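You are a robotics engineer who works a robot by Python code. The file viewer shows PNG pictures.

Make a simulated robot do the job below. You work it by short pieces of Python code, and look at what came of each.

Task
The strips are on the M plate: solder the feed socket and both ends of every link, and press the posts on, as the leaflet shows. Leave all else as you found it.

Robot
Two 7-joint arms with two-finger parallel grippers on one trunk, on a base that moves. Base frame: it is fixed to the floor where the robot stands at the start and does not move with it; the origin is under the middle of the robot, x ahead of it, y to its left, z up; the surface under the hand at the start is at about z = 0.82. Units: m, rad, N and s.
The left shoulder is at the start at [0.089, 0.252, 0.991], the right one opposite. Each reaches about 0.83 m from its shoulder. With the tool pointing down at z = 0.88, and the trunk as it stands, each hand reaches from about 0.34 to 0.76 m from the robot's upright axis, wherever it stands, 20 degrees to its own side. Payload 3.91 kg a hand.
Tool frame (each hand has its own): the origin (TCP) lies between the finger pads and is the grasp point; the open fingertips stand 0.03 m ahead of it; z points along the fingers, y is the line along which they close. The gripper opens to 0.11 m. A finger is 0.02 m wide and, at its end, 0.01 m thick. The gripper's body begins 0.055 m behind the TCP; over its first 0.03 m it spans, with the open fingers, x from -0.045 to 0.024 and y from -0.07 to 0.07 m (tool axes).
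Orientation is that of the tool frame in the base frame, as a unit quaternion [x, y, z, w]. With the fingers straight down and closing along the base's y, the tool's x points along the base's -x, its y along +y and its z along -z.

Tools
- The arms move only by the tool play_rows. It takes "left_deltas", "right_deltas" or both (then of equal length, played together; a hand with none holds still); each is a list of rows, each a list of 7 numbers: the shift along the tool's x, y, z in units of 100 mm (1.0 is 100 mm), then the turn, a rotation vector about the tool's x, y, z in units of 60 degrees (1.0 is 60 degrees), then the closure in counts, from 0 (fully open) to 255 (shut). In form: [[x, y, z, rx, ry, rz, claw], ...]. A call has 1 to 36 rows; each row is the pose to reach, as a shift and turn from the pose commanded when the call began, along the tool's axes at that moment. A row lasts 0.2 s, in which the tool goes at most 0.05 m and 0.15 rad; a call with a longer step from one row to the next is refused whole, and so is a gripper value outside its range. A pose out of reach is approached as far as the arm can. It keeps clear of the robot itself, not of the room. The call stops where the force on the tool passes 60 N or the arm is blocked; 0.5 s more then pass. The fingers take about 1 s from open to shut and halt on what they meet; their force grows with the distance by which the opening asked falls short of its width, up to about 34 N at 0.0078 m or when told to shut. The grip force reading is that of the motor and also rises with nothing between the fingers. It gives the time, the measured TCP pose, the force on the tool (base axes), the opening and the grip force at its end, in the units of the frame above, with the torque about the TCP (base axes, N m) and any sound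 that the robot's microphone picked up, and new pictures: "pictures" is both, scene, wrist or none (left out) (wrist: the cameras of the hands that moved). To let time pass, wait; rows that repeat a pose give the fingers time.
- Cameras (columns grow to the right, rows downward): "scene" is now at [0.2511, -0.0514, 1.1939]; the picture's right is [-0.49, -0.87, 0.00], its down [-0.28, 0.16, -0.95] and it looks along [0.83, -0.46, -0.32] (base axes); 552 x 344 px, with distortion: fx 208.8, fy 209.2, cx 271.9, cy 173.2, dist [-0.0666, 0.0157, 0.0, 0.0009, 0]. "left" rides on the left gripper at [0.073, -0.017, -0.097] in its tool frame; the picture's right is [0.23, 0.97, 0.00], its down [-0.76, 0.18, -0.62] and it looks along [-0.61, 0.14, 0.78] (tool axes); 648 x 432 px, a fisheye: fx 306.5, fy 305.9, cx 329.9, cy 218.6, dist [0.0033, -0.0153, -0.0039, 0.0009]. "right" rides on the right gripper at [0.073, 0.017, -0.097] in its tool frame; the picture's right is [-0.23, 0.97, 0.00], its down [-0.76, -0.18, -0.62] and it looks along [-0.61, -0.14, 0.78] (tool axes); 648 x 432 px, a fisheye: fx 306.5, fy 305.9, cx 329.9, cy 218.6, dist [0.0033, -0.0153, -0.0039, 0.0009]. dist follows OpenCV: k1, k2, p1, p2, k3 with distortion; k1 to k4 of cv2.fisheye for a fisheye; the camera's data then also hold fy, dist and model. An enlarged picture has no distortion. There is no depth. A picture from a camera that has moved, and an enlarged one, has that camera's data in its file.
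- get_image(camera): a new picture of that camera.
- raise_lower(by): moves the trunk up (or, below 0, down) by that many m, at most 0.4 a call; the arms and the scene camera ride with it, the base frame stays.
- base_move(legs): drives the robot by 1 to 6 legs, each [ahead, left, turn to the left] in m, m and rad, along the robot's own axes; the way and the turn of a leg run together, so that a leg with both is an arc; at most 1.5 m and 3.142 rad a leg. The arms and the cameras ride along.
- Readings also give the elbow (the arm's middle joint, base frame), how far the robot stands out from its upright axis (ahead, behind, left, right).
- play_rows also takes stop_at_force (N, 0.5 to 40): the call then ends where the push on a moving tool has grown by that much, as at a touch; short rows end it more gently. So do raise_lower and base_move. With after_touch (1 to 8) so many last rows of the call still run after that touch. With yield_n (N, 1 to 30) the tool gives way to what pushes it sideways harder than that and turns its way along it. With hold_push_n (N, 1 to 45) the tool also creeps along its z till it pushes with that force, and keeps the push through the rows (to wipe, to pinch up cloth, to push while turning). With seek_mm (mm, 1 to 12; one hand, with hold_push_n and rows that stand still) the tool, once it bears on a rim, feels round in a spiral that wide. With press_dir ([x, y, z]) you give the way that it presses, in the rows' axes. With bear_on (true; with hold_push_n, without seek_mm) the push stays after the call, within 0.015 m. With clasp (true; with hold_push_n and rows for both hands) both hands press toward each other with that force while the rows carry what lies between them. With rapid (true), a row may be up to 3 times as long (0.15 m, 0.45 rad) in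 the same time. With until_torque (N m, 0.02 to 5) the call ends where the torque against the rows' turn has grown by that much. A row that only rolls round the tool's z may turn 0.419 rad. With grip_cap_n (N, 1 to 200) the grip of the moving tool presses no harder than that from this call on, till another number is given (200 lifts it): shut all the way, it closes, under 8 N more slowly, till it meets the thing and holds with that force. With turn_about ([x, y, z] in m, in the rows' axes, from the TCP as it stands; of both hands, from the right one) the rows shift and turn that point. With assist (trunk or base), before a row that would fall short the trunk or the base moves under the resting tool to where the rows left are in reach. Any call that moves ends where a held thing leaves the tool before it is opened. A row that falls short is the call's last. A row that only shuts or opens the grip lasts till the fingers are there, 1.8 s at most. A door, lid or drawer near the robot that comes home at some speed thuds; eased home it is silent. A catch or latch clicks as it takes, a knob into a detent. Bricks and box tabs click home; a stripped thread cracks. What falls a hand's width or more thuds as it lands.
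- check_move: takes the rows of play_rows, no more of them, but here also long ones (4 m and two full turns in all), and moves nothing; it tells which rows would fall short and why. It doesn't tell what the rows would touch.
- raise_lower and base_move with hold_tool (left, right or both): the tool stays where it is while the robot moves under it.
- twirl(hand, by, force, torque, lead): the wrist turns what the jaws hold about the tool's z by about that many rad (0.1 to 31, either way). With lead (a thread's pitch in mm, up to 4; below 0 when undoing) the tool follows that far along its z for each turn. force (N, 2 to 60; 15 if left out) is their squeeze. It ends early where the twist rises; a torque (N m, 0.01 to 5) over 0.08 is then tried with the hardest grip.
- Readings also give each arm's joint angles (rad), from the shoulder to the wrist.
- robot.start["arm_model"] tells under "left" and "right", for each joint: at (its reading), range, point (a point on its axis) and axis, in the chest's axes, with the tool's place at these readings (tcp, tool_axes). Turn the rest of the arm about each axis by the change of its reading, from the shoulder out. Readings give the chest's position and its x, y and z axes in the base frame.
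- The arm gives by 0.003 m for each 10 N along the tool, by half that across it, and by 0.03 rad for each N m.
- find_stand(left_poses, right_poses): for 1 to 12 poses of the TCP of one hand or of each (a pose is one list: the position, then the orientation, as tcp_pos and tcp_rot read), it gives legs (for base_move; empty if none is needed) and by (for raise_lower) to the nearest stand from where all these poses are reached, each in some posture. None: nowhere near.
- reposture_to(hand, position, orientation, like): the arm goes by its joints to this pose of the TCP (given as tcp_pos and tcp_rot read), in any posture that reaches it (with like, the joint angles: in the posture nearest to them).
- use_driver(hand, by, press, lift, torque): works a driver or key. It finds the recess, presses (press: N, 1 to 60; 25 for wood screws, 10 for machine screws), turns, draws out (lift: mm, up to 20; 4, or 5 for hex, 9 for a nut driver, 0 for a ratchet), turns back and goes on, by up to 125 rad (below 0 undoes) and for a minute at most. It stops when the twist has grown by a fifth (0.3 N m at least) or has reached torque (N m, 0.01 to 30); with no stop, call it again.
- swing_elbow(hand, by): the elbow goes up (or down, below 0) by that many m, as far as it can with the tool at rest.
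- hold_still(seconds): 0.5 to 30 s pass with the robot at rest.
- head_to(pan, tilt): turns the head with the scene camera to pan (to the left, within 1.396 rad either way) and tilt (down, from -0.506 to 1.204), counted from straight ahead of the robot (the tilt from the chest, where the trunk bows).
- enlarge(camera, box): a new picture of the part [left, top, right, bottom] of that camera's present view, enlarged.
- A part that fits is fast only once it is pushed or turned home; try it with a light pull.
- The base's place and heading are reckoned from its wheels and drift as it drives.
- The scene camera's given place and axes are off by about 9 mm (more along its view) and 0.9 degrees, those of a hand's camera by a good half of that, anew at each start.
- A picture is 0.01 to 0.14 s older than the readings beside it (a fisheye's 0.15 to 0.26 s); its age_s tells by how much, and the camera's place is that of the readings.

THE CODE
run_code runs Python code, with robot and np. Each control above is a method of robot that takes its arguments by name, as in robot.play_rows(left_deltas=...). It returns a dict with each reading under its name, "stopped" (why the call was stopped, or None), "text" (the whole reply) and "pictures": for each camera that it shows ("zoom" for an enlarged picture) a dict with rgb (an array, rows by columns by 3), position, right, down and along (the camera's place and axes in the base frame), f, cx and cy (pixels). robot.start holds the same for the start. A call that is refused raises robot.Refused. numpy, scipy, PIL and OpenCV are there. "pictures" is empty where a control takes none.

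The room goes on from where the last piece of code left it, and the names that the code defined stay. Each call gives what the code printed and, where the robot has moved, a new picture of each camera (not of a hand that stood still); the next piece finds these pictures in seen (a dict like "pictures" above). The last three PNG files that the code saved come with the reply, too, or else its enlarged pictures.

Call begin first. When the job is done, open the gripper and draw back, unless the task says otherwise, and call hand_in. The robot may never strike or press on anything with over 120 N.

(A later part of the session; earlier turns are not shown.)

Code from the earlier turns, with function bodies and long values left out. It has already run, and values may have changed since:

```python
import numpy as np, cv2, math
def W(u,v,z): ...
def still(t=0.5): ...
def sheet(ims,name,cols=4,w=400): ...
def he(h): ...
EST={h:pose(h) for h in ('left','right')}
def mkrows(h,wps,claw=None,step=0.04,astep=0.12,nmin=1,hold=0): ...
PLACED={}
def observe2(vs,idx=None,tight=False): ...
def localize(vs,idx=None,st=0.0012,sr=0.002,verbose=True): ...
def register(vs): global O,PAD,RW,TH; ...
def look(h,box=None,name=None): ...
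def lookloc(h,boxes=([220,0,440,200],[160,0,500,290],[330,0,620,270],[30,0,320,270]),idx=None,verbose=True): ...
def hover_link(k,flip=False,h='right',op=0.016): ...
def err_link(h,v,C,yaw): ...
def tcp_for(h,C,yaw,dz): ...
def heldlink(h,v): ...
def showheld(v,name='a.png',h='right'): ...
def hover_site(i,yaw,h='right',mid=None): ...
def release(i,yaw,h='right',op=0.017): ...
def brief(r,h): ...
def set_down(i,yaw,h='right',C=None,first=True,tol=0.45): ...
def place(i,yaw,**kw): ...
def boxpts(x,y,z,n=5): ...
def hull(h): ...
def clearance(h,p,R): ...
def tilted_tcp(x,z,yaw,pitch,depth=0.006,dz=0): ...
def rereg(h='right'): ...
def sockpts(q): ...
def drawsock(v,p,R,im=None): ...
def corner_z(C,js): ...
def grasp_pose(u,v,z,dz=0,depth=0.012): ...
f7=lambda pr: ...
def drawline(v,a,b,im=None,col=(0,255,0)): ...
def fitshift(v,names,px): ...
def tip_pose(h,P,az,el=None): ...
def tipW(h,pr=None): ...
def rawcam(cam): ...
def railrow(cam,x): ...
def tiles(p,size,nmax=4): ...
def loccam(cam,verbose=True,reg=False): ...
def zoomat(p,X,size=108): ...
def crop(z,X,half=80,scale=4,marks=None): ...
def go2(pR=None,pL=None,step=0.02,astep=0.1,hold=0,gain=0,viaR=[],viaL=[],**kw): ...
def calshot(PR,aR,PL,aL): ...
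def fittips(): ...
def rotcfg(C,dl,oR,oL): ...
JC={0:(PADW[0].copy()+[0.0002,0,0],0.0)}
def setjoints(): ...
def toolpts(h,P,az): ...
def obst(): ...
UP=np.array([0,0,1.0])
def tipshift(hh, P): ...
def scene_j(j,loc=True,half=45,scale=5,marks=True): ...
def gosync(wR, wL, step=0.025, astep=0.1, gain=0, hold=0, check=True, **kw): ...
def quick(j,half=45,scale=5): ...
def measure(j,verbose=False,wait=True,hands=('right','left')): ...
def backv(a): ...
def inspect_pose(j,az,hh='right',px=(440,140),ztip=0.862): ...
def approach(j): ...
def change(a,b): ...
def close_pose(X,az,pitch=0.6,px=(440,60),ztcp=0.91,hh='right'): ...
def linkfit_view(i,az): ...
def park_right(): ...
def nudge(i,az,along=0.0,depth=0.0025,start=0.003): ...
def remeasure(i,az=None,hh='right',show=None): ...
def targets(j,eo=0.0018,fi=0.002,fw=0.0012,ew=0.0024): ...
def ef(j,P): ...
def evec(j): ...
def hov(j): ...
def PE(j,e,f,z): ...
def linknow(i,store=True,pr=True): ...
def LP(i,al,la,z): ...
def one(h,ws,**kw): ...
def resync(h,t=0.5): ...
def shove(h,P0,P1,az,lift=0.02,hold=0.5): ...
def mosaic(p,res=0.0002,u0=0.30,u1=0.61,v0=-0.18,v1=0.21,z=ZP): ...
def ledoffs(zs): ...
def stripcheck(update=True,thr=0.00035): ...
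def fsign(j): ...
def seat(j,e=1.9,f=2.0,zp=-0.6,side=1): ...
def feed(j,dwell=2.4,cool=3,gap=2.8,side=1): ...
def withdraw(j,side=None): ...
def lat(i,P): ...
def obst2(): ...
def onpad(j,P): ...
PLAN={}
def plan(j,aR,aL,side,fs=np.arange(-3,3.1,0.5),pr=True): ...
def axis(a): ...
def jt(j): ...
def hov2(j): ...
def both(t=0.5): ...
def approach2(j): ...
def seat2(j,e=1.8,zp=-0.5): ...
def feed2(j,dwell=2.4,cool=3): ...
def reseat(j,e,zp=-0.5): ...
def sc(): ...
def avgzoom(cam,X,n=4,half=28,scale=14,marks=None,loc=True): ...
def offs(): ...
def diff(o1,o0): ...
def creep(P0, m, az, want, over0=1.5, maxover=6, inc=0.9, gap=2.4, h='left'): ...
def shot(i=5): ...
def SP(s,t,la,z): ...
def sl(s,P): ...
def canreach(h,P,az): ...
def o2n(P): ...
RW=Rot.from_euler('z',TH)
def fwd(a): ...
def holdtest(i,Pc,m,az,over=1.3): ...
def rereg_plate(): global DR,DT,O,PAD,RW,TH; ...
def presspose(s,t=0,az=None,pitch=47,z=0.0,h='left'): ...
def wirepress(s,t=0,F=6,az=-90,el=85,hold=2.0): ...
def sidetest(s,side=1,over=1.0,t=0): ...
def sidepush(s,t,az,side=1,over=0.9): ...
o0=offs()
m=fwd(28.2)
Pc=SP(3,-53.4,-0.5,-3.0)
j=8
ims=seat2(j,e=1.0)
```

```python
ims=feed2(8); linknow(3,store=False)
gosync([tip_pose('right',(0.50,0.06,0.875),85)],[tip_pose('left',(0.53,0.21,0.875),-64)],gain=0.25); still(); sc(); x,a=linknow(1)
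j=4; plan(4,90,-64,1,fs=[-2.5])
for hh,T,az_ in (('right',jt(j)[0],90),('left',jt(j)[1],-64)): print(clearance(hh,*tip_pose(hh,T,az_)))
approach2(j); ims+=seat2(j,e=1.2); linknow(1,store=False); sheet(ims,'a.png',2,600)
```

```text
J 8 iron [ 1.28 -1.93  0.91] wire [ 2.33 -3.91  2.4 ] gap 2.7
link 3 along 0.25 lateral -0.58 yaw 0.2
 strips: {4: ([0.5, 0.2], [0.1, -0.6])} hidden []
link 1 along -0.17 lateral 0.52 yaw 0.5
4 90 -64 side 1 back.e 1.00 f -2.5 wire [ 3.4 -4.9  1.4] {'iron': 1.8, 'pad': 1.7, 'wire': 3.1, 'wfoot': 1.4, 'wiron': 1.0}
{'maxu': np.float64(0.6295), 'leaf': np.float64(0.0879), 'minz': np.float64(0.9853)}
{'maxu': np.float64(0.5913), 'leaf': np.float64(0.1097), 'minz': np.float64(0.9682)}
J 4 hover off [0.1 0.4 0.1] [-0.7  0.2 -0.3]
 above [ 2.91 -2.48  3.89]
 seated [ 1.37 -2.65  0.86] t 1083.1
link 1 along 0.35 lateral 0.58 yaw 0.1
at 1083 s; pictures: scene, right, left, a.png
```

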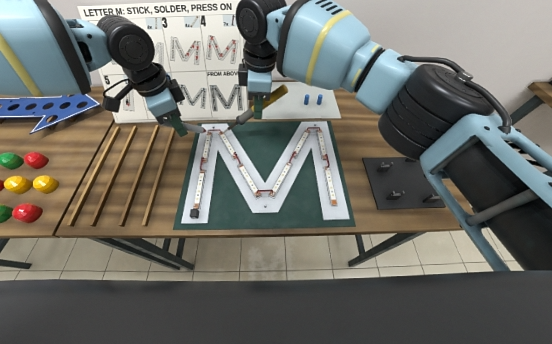

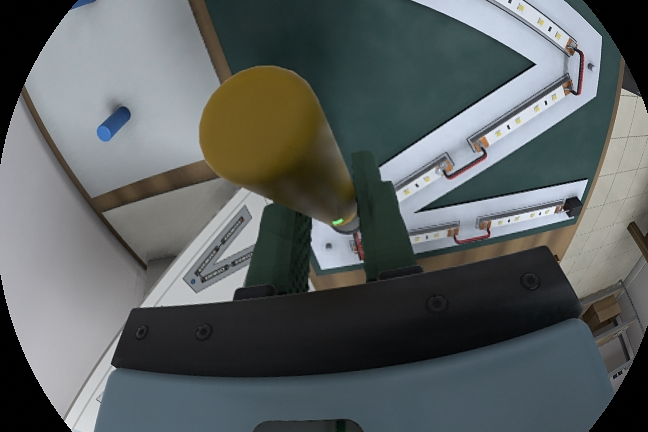

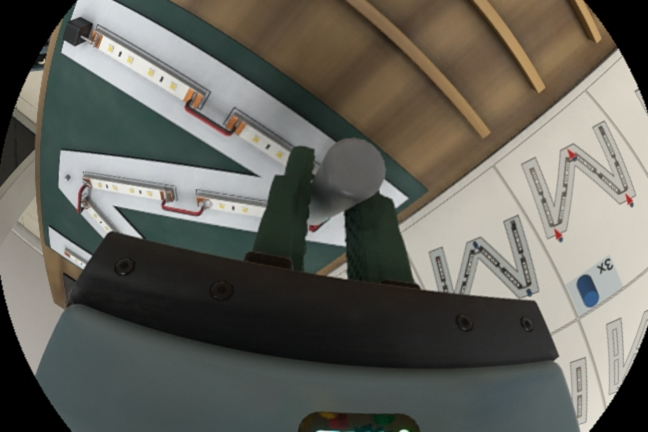

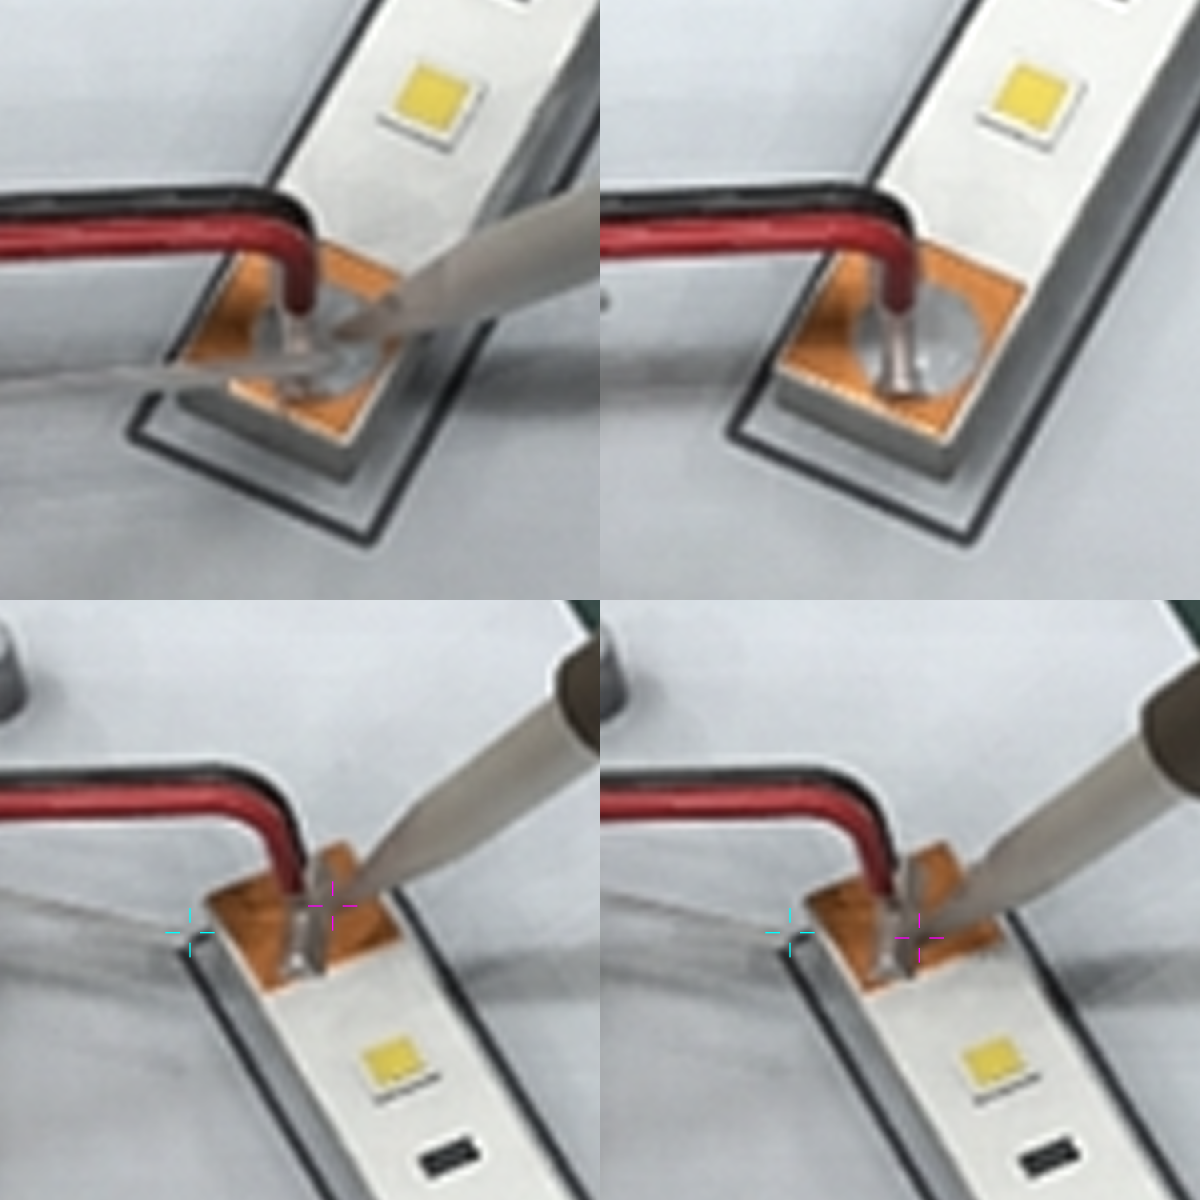

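```python
ims=feed2(4); linknow(1)
j=3; plan(3,45,-88,-1,fs=[2.8])
for hh,T,az_ in (('right',jt(j)[0],45),('left',jt(j)[1],-88)): print(clearance(hh,*tip_pose(hh,T+UP*0.03,az_)))
approach2(j); ims+=seat2(j,e=1.2); linknow(1,store=False); sc(); sheet(ims,'a.png',2,600)
```

```text
J 4 iron [ 1.31 -2.76  0.86] wire [ 1.91 -4.49  1.43] gap 1.9
link 1 along 1.93 lateral 0.53 yaw -0.3
3 45 -88 side -1 back.e 0.71 f 2.8 wire [-1.   4.6  2.6] {'iron': 2.0, 'pad': 2.0, 'wire': 1.7, 'wfoot': 0.6, 'wiron': 0.9}
{'maxu': np.float64(0.5444), 'leaf': np.float64(0.1744), 'minz': np.float64(1.0153)}
{'maxu': np.float64(0.6256), 'leaf': np.float64(0.0962), 'minz': np.float64(0.9994)}
J 3 hover off [-0.7  0.   0.1] [0.4 0.1 0.2]
 above [-2.78  2.98  3.97]
 seated [-1.82  3.03  0.51] t 1098.8
link 1 along 1.43 lateral 0.57 yaw 0.7
 strips: {4: ([0.5, 0.1], [0.2, -0.5])} hidden []
at 1099 s; pictures: scene, right, left, a.png
```

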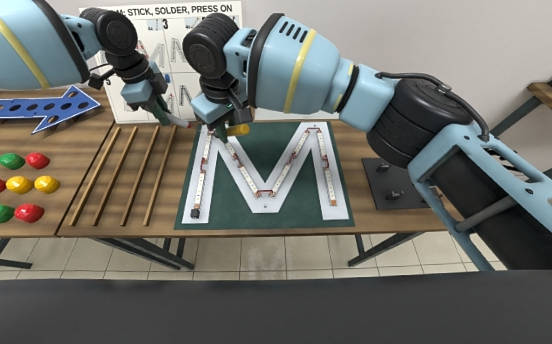

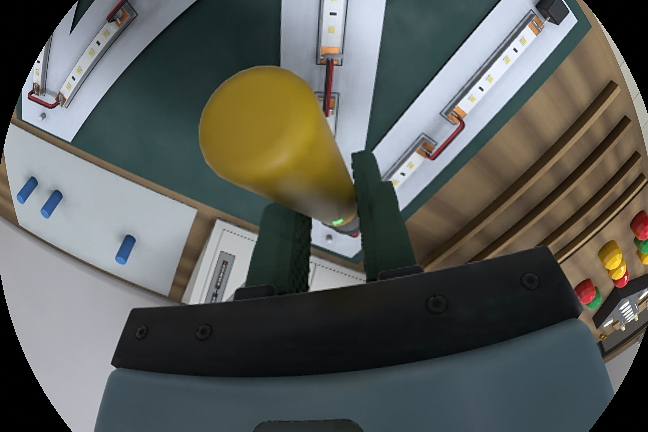

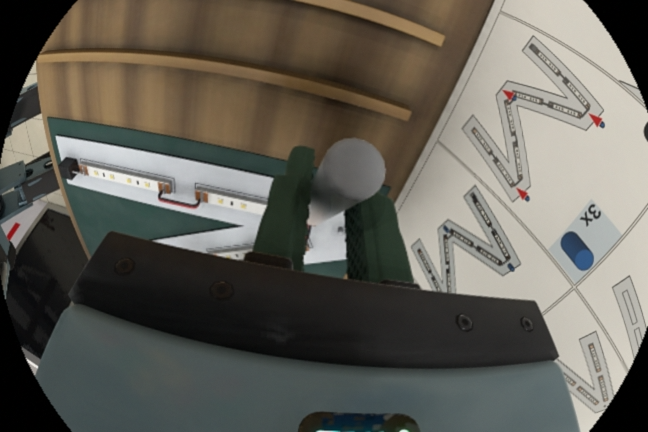

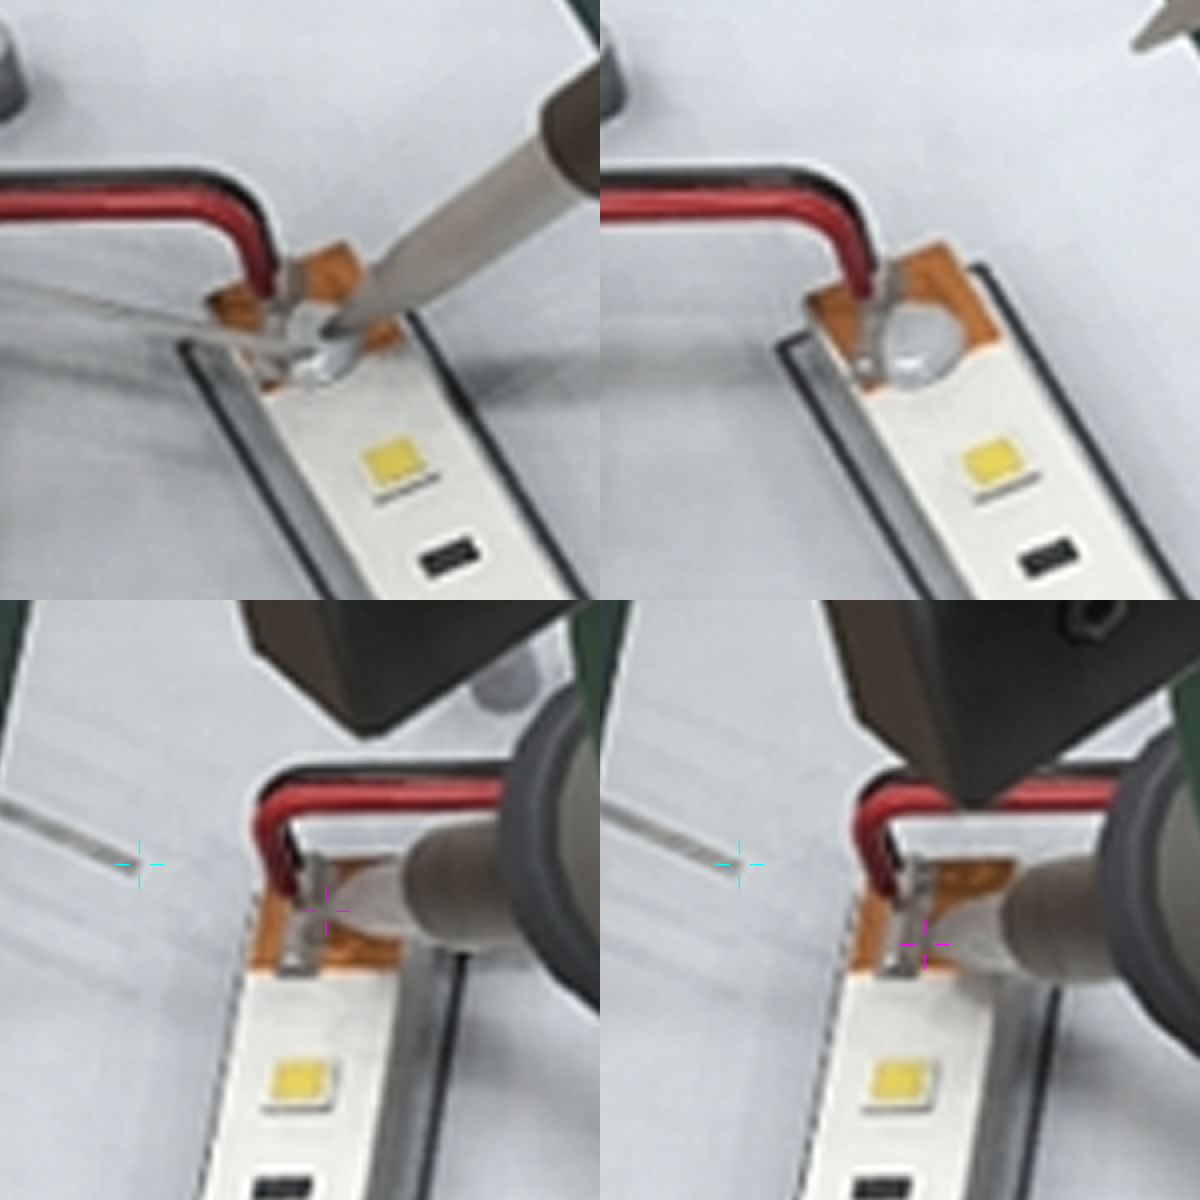

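```python
withdraw(3); one('right',[tip_pose('right',(0.50,0.03,0.88),80)],gain=0.25); still()
x,a=linknow(1); C3=JC[3][0].copy(); h='left'; az=-88
one(h,[tip_pose(h,PE(3,8,0,14),az)],step=0.008); resync(h)
one(h,[tipshift(h,PE(3,3.3,0,6.5))],step=0.003); c=resync(h); print(ef(3,c)); r0=still(2)
for k in range(4):
    one(h,[tipshift(h,tipW(h)-evec(3)*0.0008)],step=0.001); r=still(1.5); c=resync(h,0)
    x1,b=linknow(1,store=False); dT=np.array(r['left_ft_torque'])-r0['left_ft_torque']; print(ef(3,c),dT.round(2),(np.array(r['left_ft_force'])-r0['left_ft_force']).round(1))
    if abs(x1[1]-x[1])>0.0005 or ef(3,c)[0]<1.0 or abs(dT[0])>0.12: break
sheet([a,b],'a.png',2,600)
```

```text
link 1 along 1.82 lateral 0.52 yaw -0.5
[ 3.45 -0.26  6.7 ]
link 1 along 1.89 lateral 0.53 yaw -0.4
[ 2.66 -0.36  6.77] [ 0.01 -0.03 -0.01] [-0.5 -0.4  0.9]
link 1 along 1.86 lateral 0.55 yaw -0.5
[ 2.65 -0.37  6.77] [ 0.02 -0.03 -0.05] [ 0.   0.3 -0.5]
link 1 along 1.92 lateral 0.53 yaw -0.4
[ 1.52 -0.4   7.46] [ 0.03  0.   -0.02] [-0.5 -0.6  0. ]
link 1 along 1.82 lateral 0.53 yaw -0.4
[ 0.88 -0.53  7.34] [ 0.05 -0.04 -0.03] [ 0.5 -0.5  0.4]
at 1115 s; pictures: scene, right, left, a.png
```

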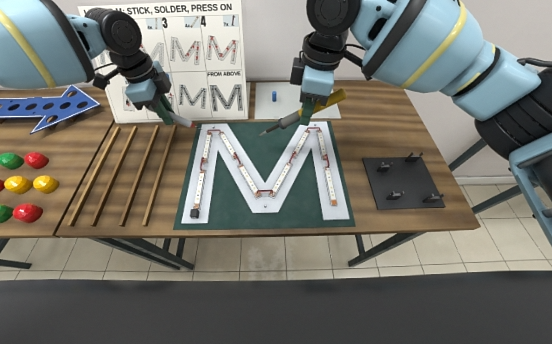

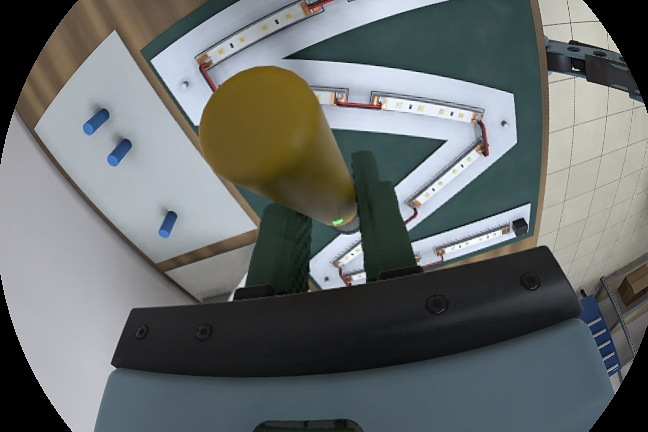

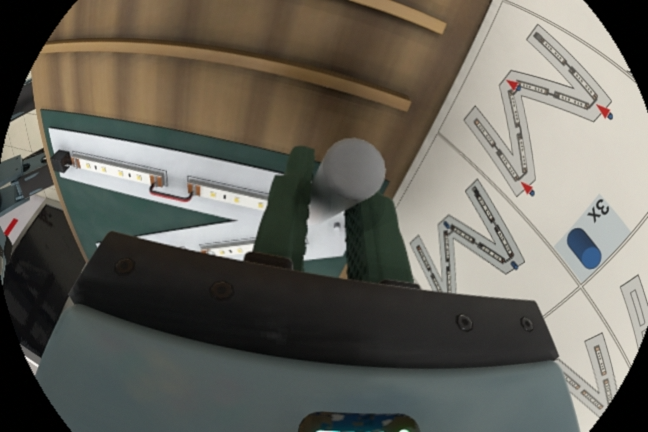

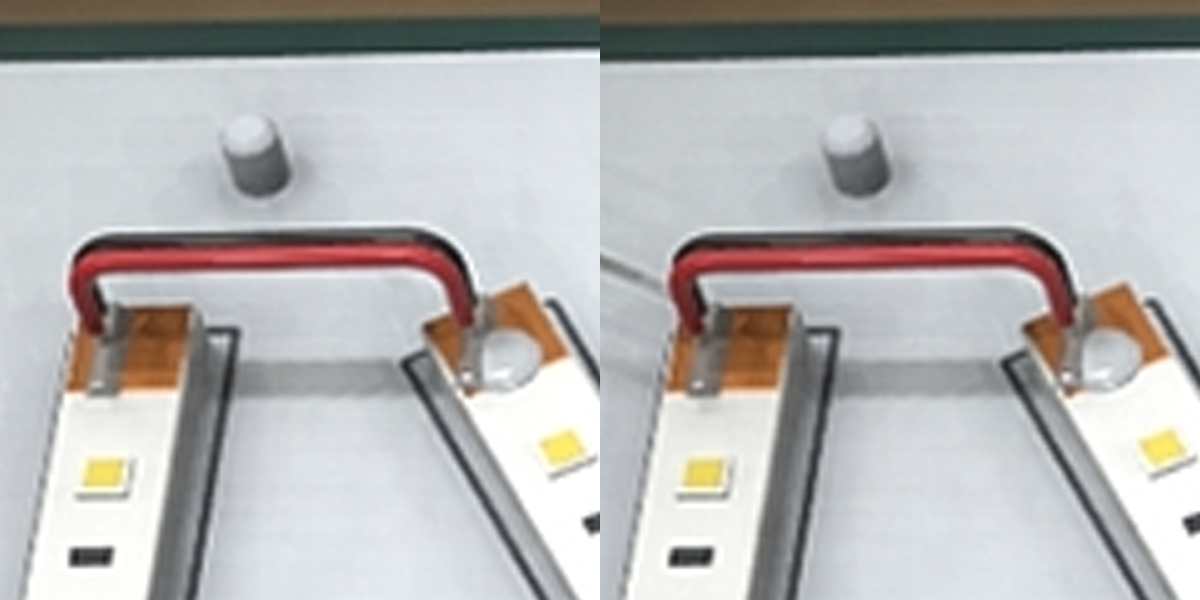

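```python
one(h,[tipshift(h,tipW(h)-evec(3)*0.0011)],step=0.001); r=still(2); c=resync(h,0)
x1,b=linknow(1,store=False); dT=np.array(r['left_ft_torque'])-r0['left_ft_torque']; print(ef(3,c),dT.round(2),(np.array(r['left_ft_force'])-r0['left_ft_force']).round(1)); sc(); loccam('scene',True)
sheet([a,b],'a.png',2,600)
```

```text
link 1 along 1.76 lateral 0.55 yaw -0.5
[ 0.86 -0.6   7.12] [ 0.18 -0.09 -0.02] [0.2 2.8 0.6]
 strips: {4: ([0.5, 0.1], [0.2, -0.5])} hidden []
   loc n 48 shift mm [ 1.   -0.59 -1.15] rot mrad [-0.1 -2.5 -0. ] res 0.26
at 1118 s; pictures: scene, a.png
```

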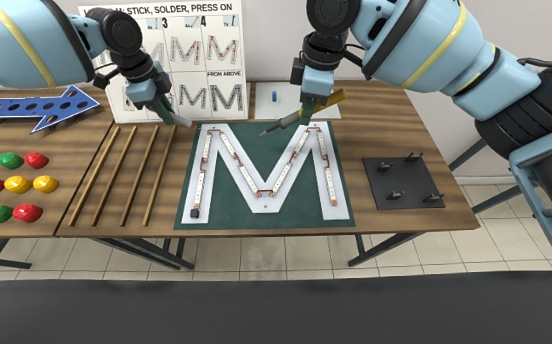

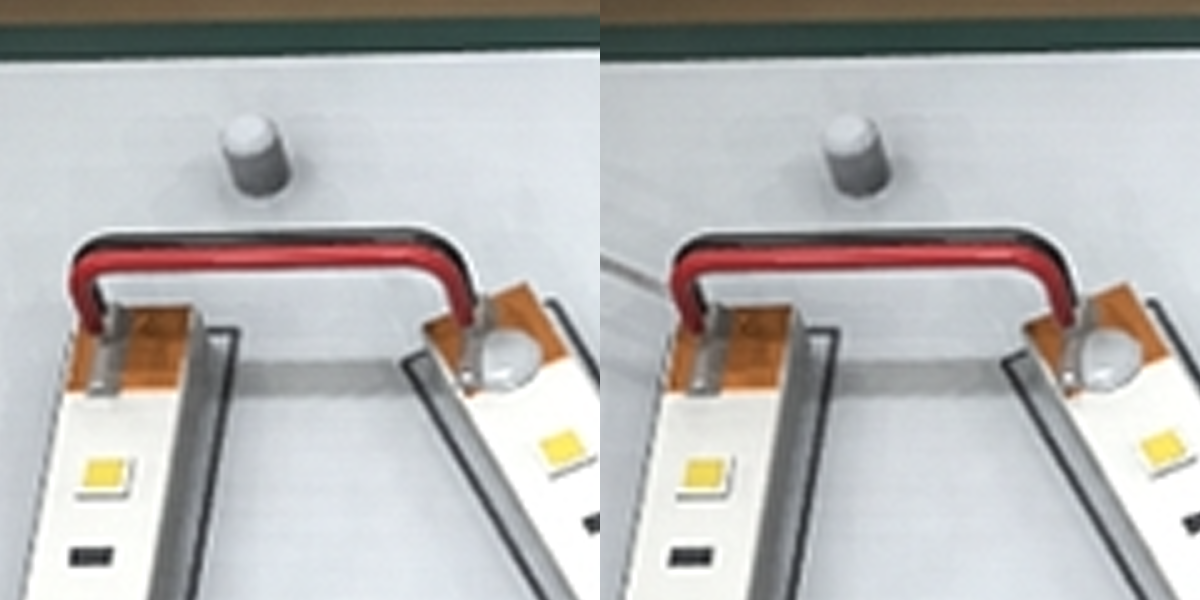

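```python
one(h,[tipshift(h,PE(3,6,0,8)),tipshift(h,PE(3,14,2,22))],step=0.006); resync(h)
j=3; plan(3,48,-88,-1,fs=[2.5]); PLAN[3]['w']=PLAN[3]['w']+[0,0,0.3]; approach2(j); ims=seat2(j,e=1.0); linknow(1,store=False); ims.append(avgzoom('scene',W(*JC[3][0]))); sheet(ims,'a.png',3,600)
```

```text
3 48 -88 side -1 back.e 0.75 f 2.5 wire [-1.   4.3  2.6] {'iron': 1.9, 'pad': 2.4, 'wire': 1.4, 'wfoot': 0.6, 'wiron': 1.0}
J 3 hover off [ 0.7 -0.2 -0.3] [-0.6 -0.5  0.3]
 above [-2.77  3.36  4.18]
 seated [-1.7   2.35  0.58] t 1127.3
link 1 along 2.07 lateral 0.84 yaw -1.0
at 1127 s; pictures: scene, right, left, a.png
```

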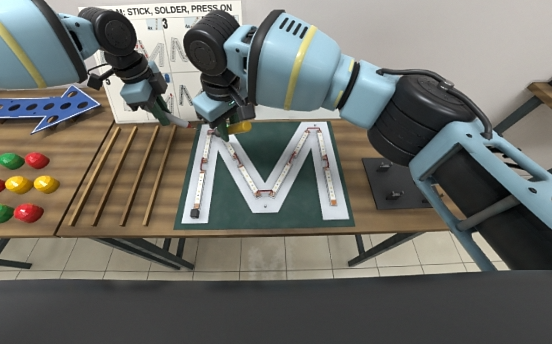

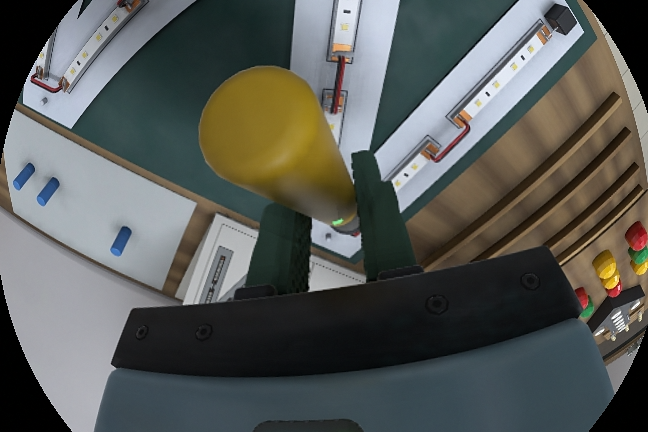

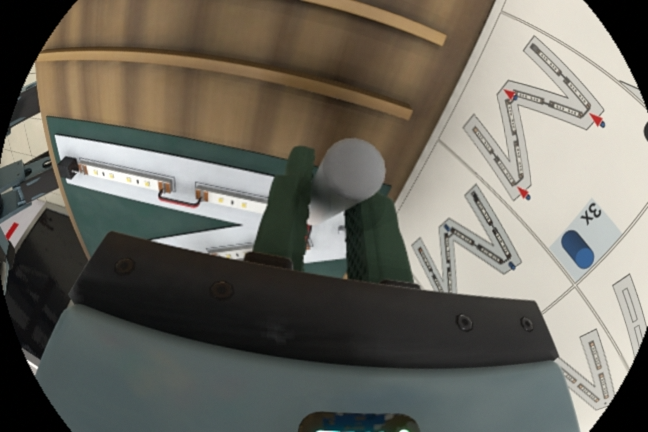

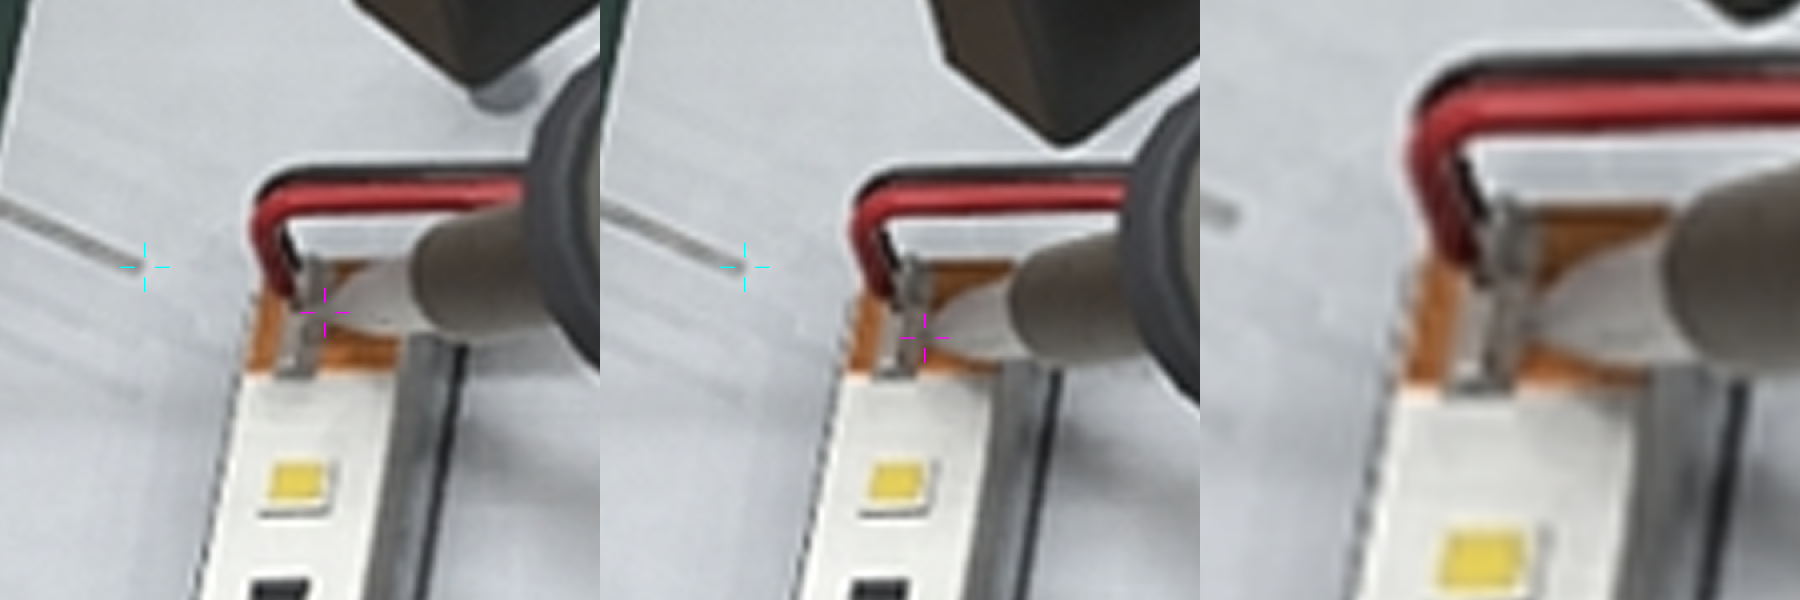

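```python
ims=feed2(3)
gosync([tip_pose('right',(0.46,0.12,0.875),72)],[tip_pose('left',(0.46,0.22,0.875),-70)],gain=0.25); still(); sc(); x,a=linknow(1); linknow(0)
j=2; plan(2,72,-70,-1,fs=[-2.5]); approach2(j); ims+=[a]+seat2(j,e=1.9); linknow(0,store=False); sheet(ims,'a.png',3,600)
```

```text
J 3 iron [-1.67  2.27  0.56] wire [-0.33  4.44  3.2 ] gap 3.7
 strips: {4: ([0.5, 0.1], [0.2, -0.5])} hidden []
link 1 along 1.86 lateral 0.63 yaw -0.2
link 0 along 0.35 lateral 0.31 yaw 0.1
2 72 -70 side -1 back.e 0.31 f -2.5 wire [-4.  -0.7  2. ] {'iron': 1.8, 'pad': 3.1, 'wire': 2.4, 'wfoot': 2.5, 'wiron': 1.5}
J 2 hover off [ 0.6 -0.2 -0. ] [ 0.2 -0.4  0.4]
 above [-2.73 -3.31  3.52]
 seated [-2.59 -2.93  0.65] t 1144.1
link 0 along 0.33 lateral 0.31 yaw 0.1
at 1144 s; pictures: scene, right, left, a.png
```

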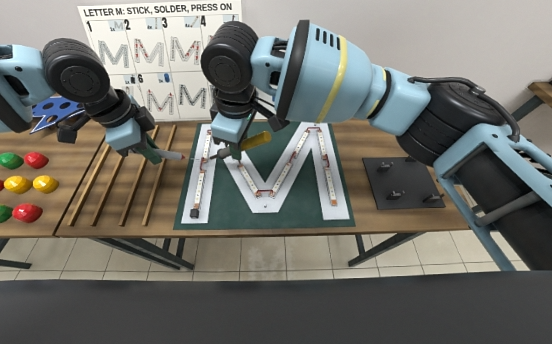

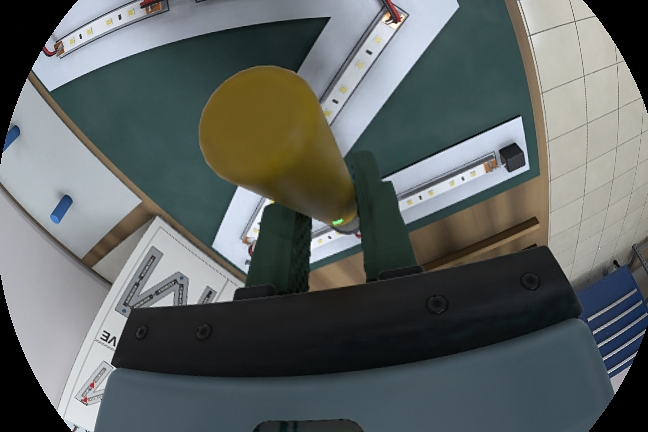

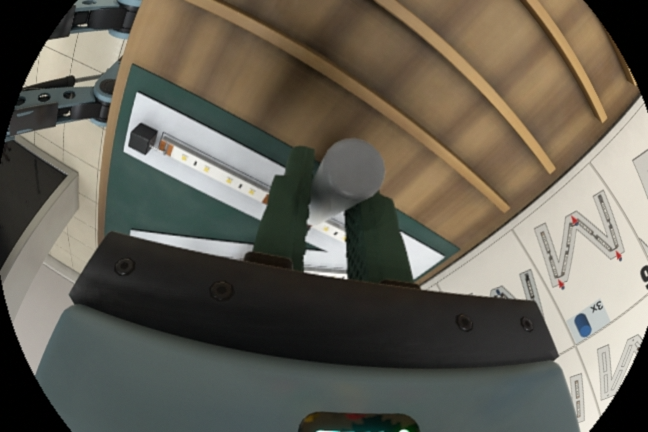

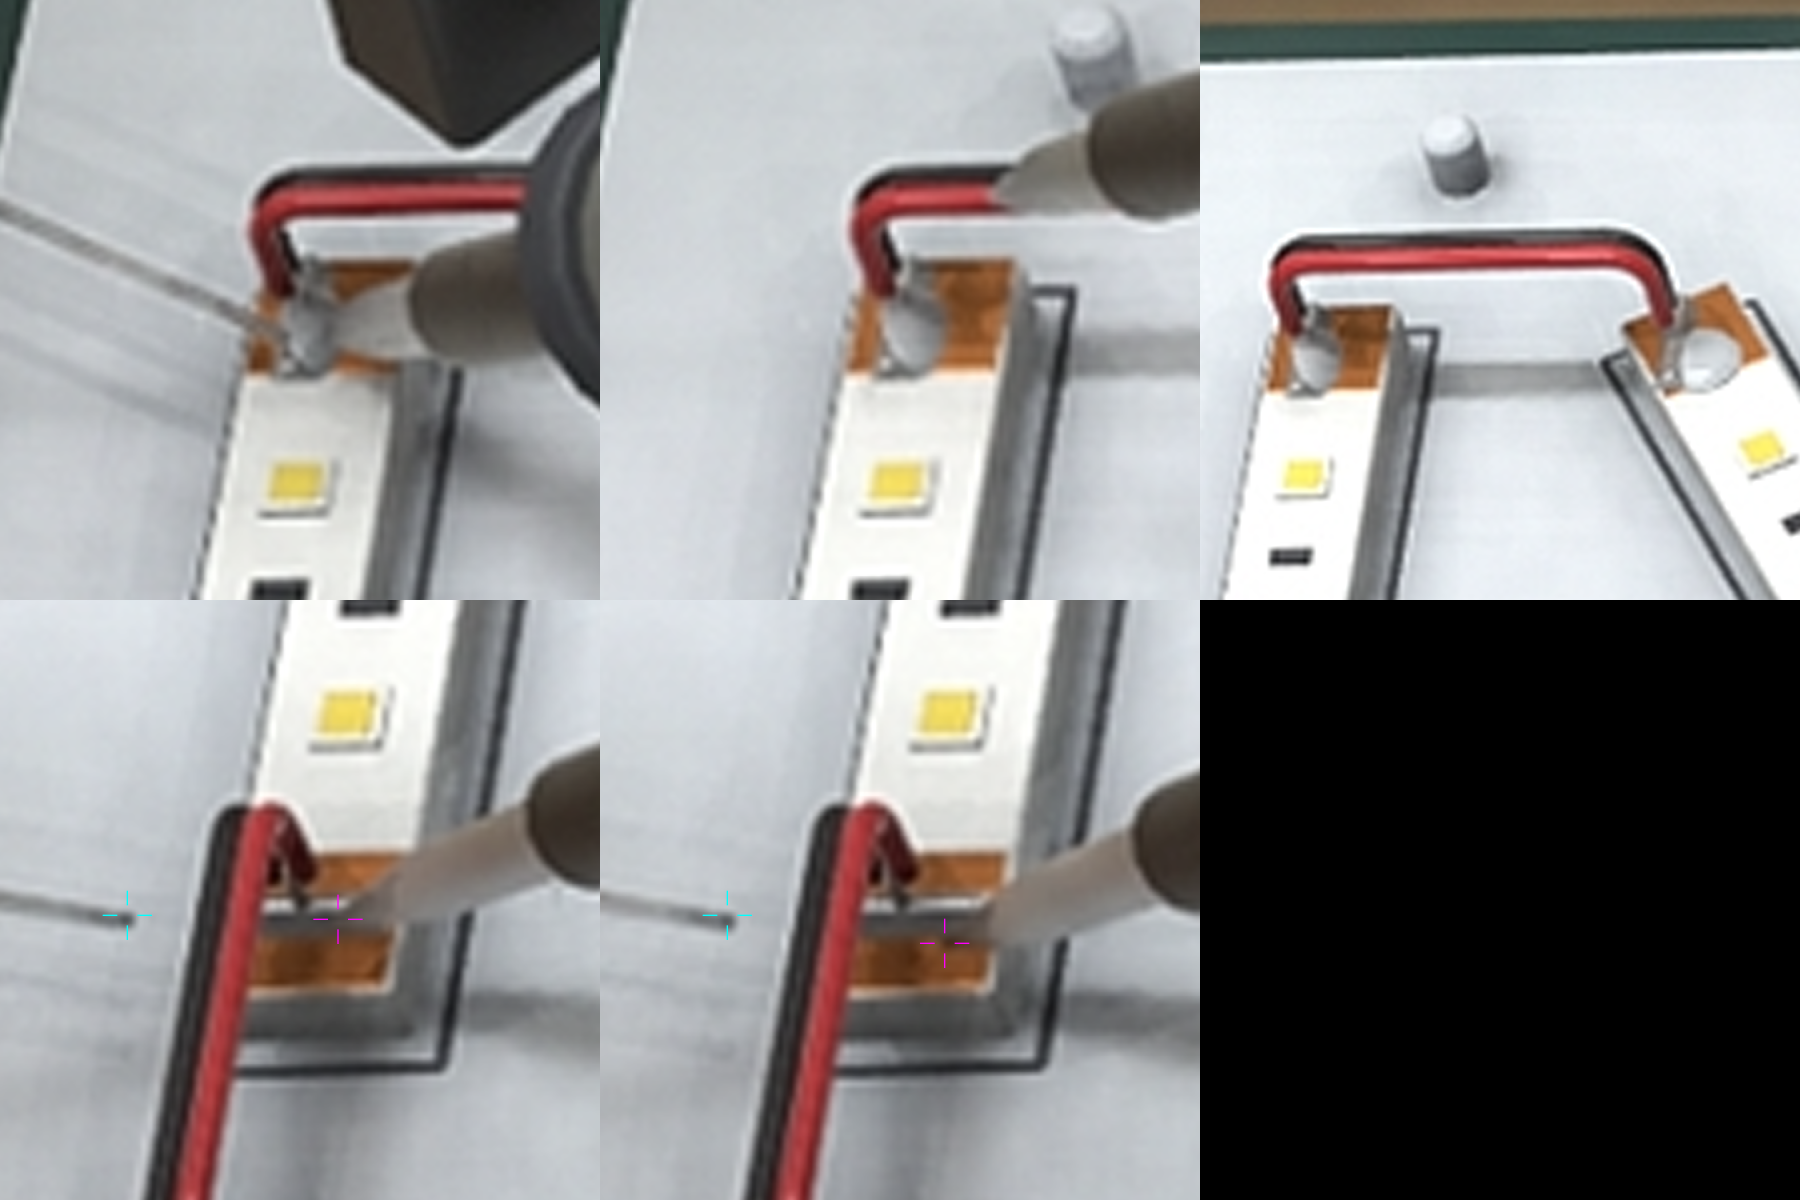

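```python
ims2=reseat(j,1.6); linknow(0,store=False); sheet([ims[-1]]+ims2,'a.png',2,600)
```

```text
above [-2.58 -3.55  3.19]
 seated [-1.58 -2.52  0.62] t 1146.5
link 0 along 0.98 lateral 0.31 yaw 0.3
at 1146 s; pictures: scene, a.png
```

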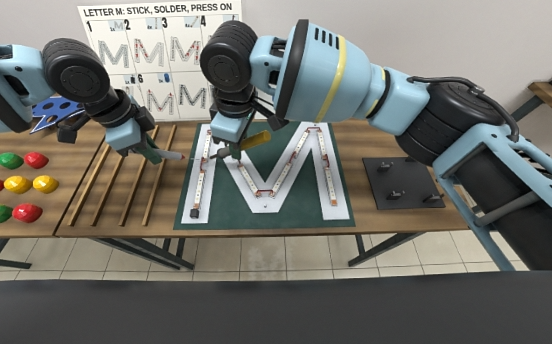

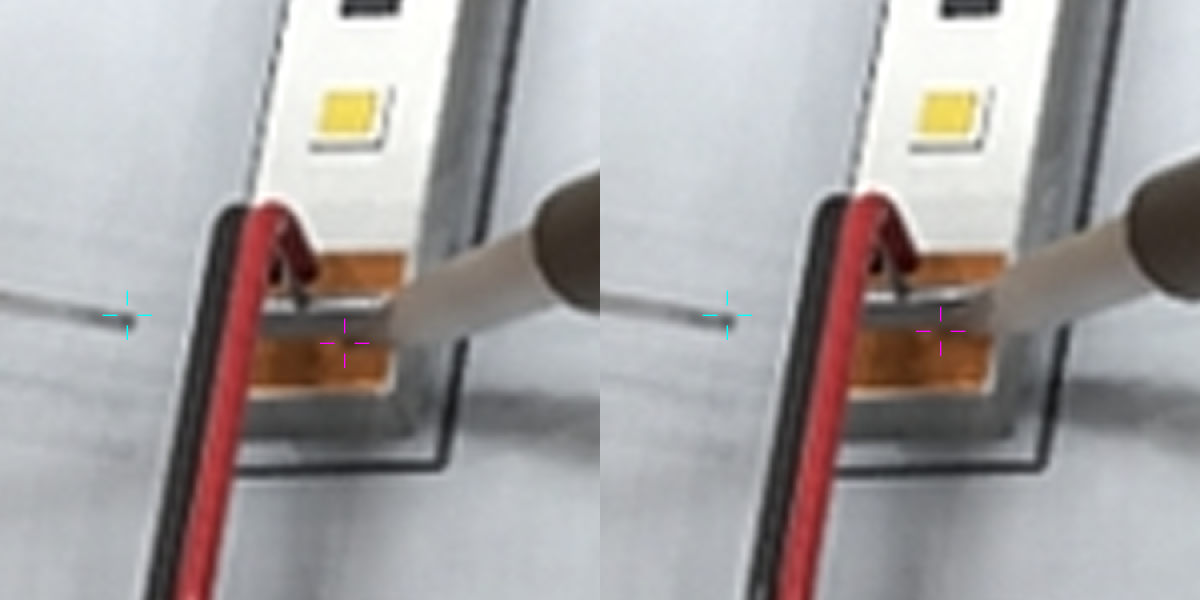

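```python
ims=feed2(2); linknow(0)
j=1; plan(1,72,-70,1,fs=[2.5]); approach2(j); ims+=seat2(j,e=1.4); linknow(0,store=False); sc(); sheet(ims,'a.png',2,600)
```

```text
J 2 iron [-1.56 -2.39  0.62] wire [-3.29 -0.76  2.41] gap 3.0
link 0 along 1.04 lateral 0.33 yaw 0.5
1 72 -70 side 1 back.e 0.32 f 2.5 wire [4.  0.7 2. ] {'iron': 1.8, 'pad': 3.0, 'wire': 2.4, 'wfoot': 2.5, 'wiron': 1.5}
J 1 hover off [-0.2  0.4 -0.1] [ 0.   0.6 -0.1]
 above [2.65 3.96 3.26]
 seated [2.26 2.51 0.67] t 1160.8
link 0 along 1.06 lateral 0.40 yaw 0.4
 strips: {4: ([0.5, 0.2], [0.1, -0.5])} hidden [2]
at 1161 s; pictures: scene, right, left, a.png
```

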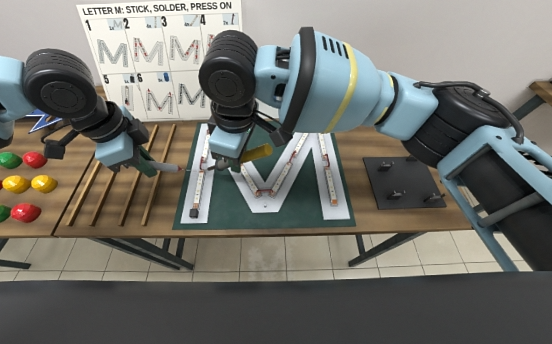

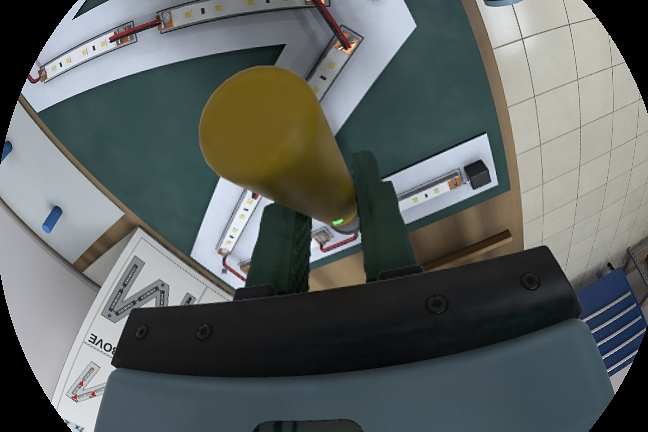

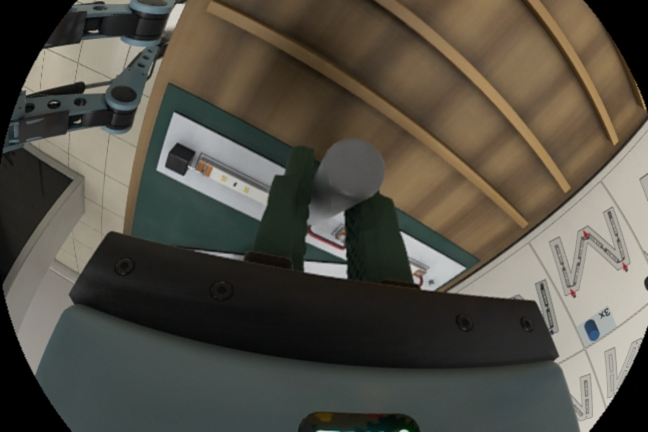

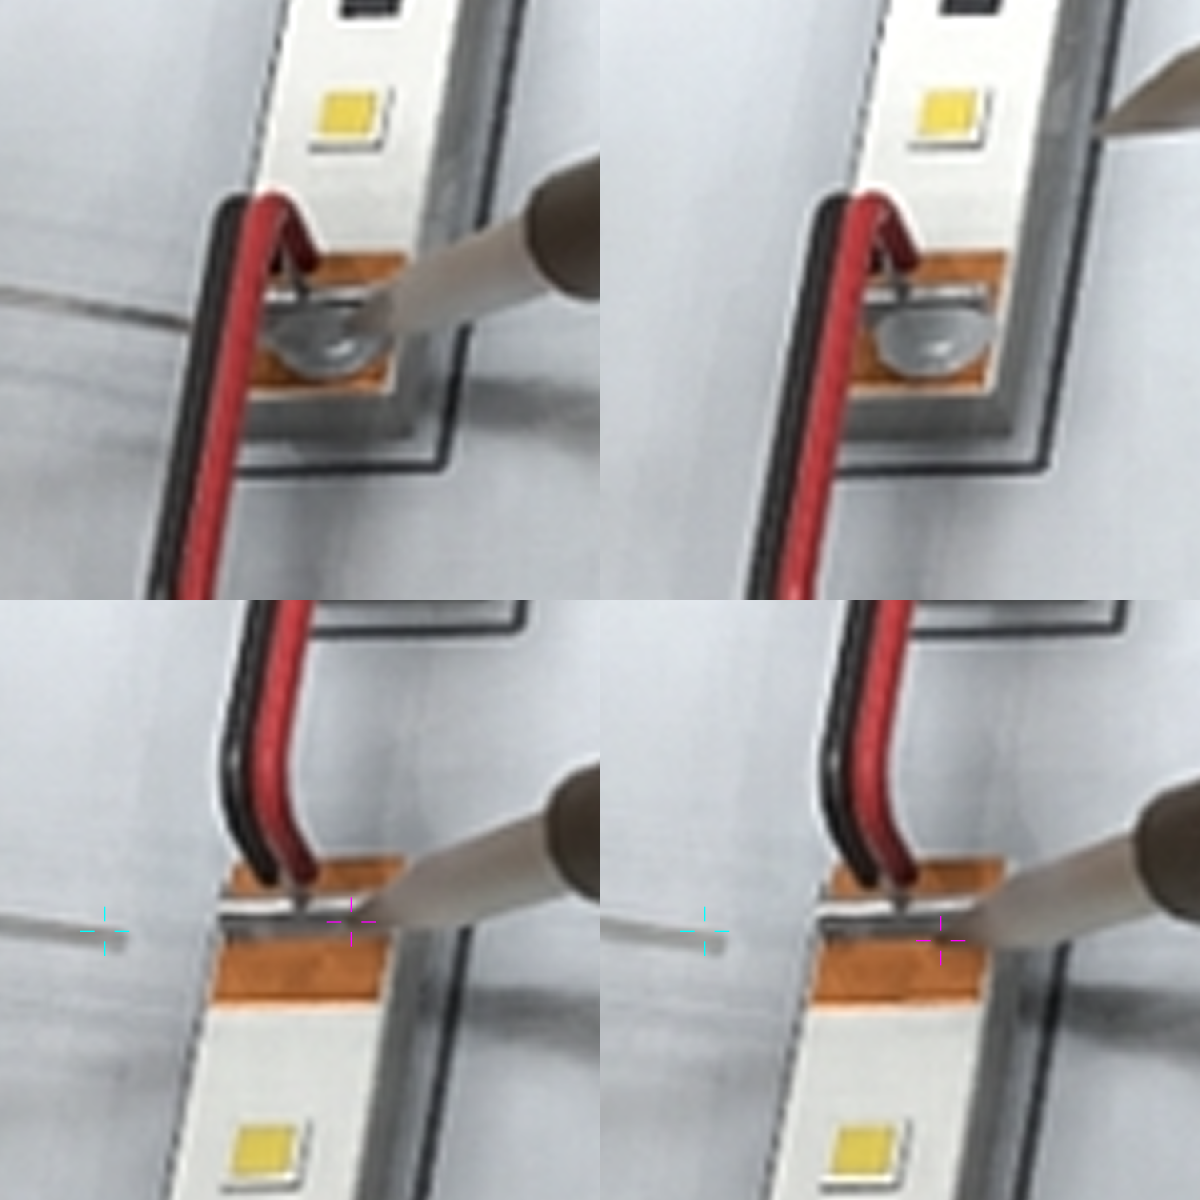

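```python
EST['left']=(EST['left'][0]-RW.apply(axis(-70))*0.001,EST['left'][1])
ims=feed2(1); linknow(0); sc()
ims.append(avgzoom('scene',W(*JC[0][0]),half=45,scale=6,marks=[(W(*(JC[0][0]+[0,s*0.0053,0.0018])),(255,0,255)) for s in (1,-1)]))
for aR,aL in ((72,-72),(100,-100),(104,-96),(84,-84)):
    T=JC[0][0]
    rR=mkrows('right',[tip_pose('right',T+[0,-0.01,0.035],aR),tip_pose('right',T+[0,-0.002,-0.002],aR)],None,0.05,0.15,1,0); rL=mkrows('left',[tip_pose('left',T+[0,0.015,0.035],aL),tip_pose('left',T+[0,0.002,0],aL)],None,0.05,0.15,1,0)
    n=max(len(rR),len(rL)); rR+=[rR[-1]]*(n-len(rR)); rL+=[rL[-1]]*(n-len(rL))
    print(aR,aL,robot.check_move(left_deltas=rL,right_deltas=rR)['text'][:400])
sheet(ims,'a.png',3,600)
```

```text
J 1 iron [2.21 2.34 0.63] wire [4.94 0.88 2.66] gap 3.7
link 0 along 1.07 lateral 0.35 yaw 0.6
 strips: {4: ([0.5, 0.2], [0.1, -0.5])} hidden [2]
72 -72 every row is in reach
100 -100 every row is in reach
104 -96 every row is in reach
84 -84 every row is in reach
at 1169 s; pictures: scene, right, left, a.png
```

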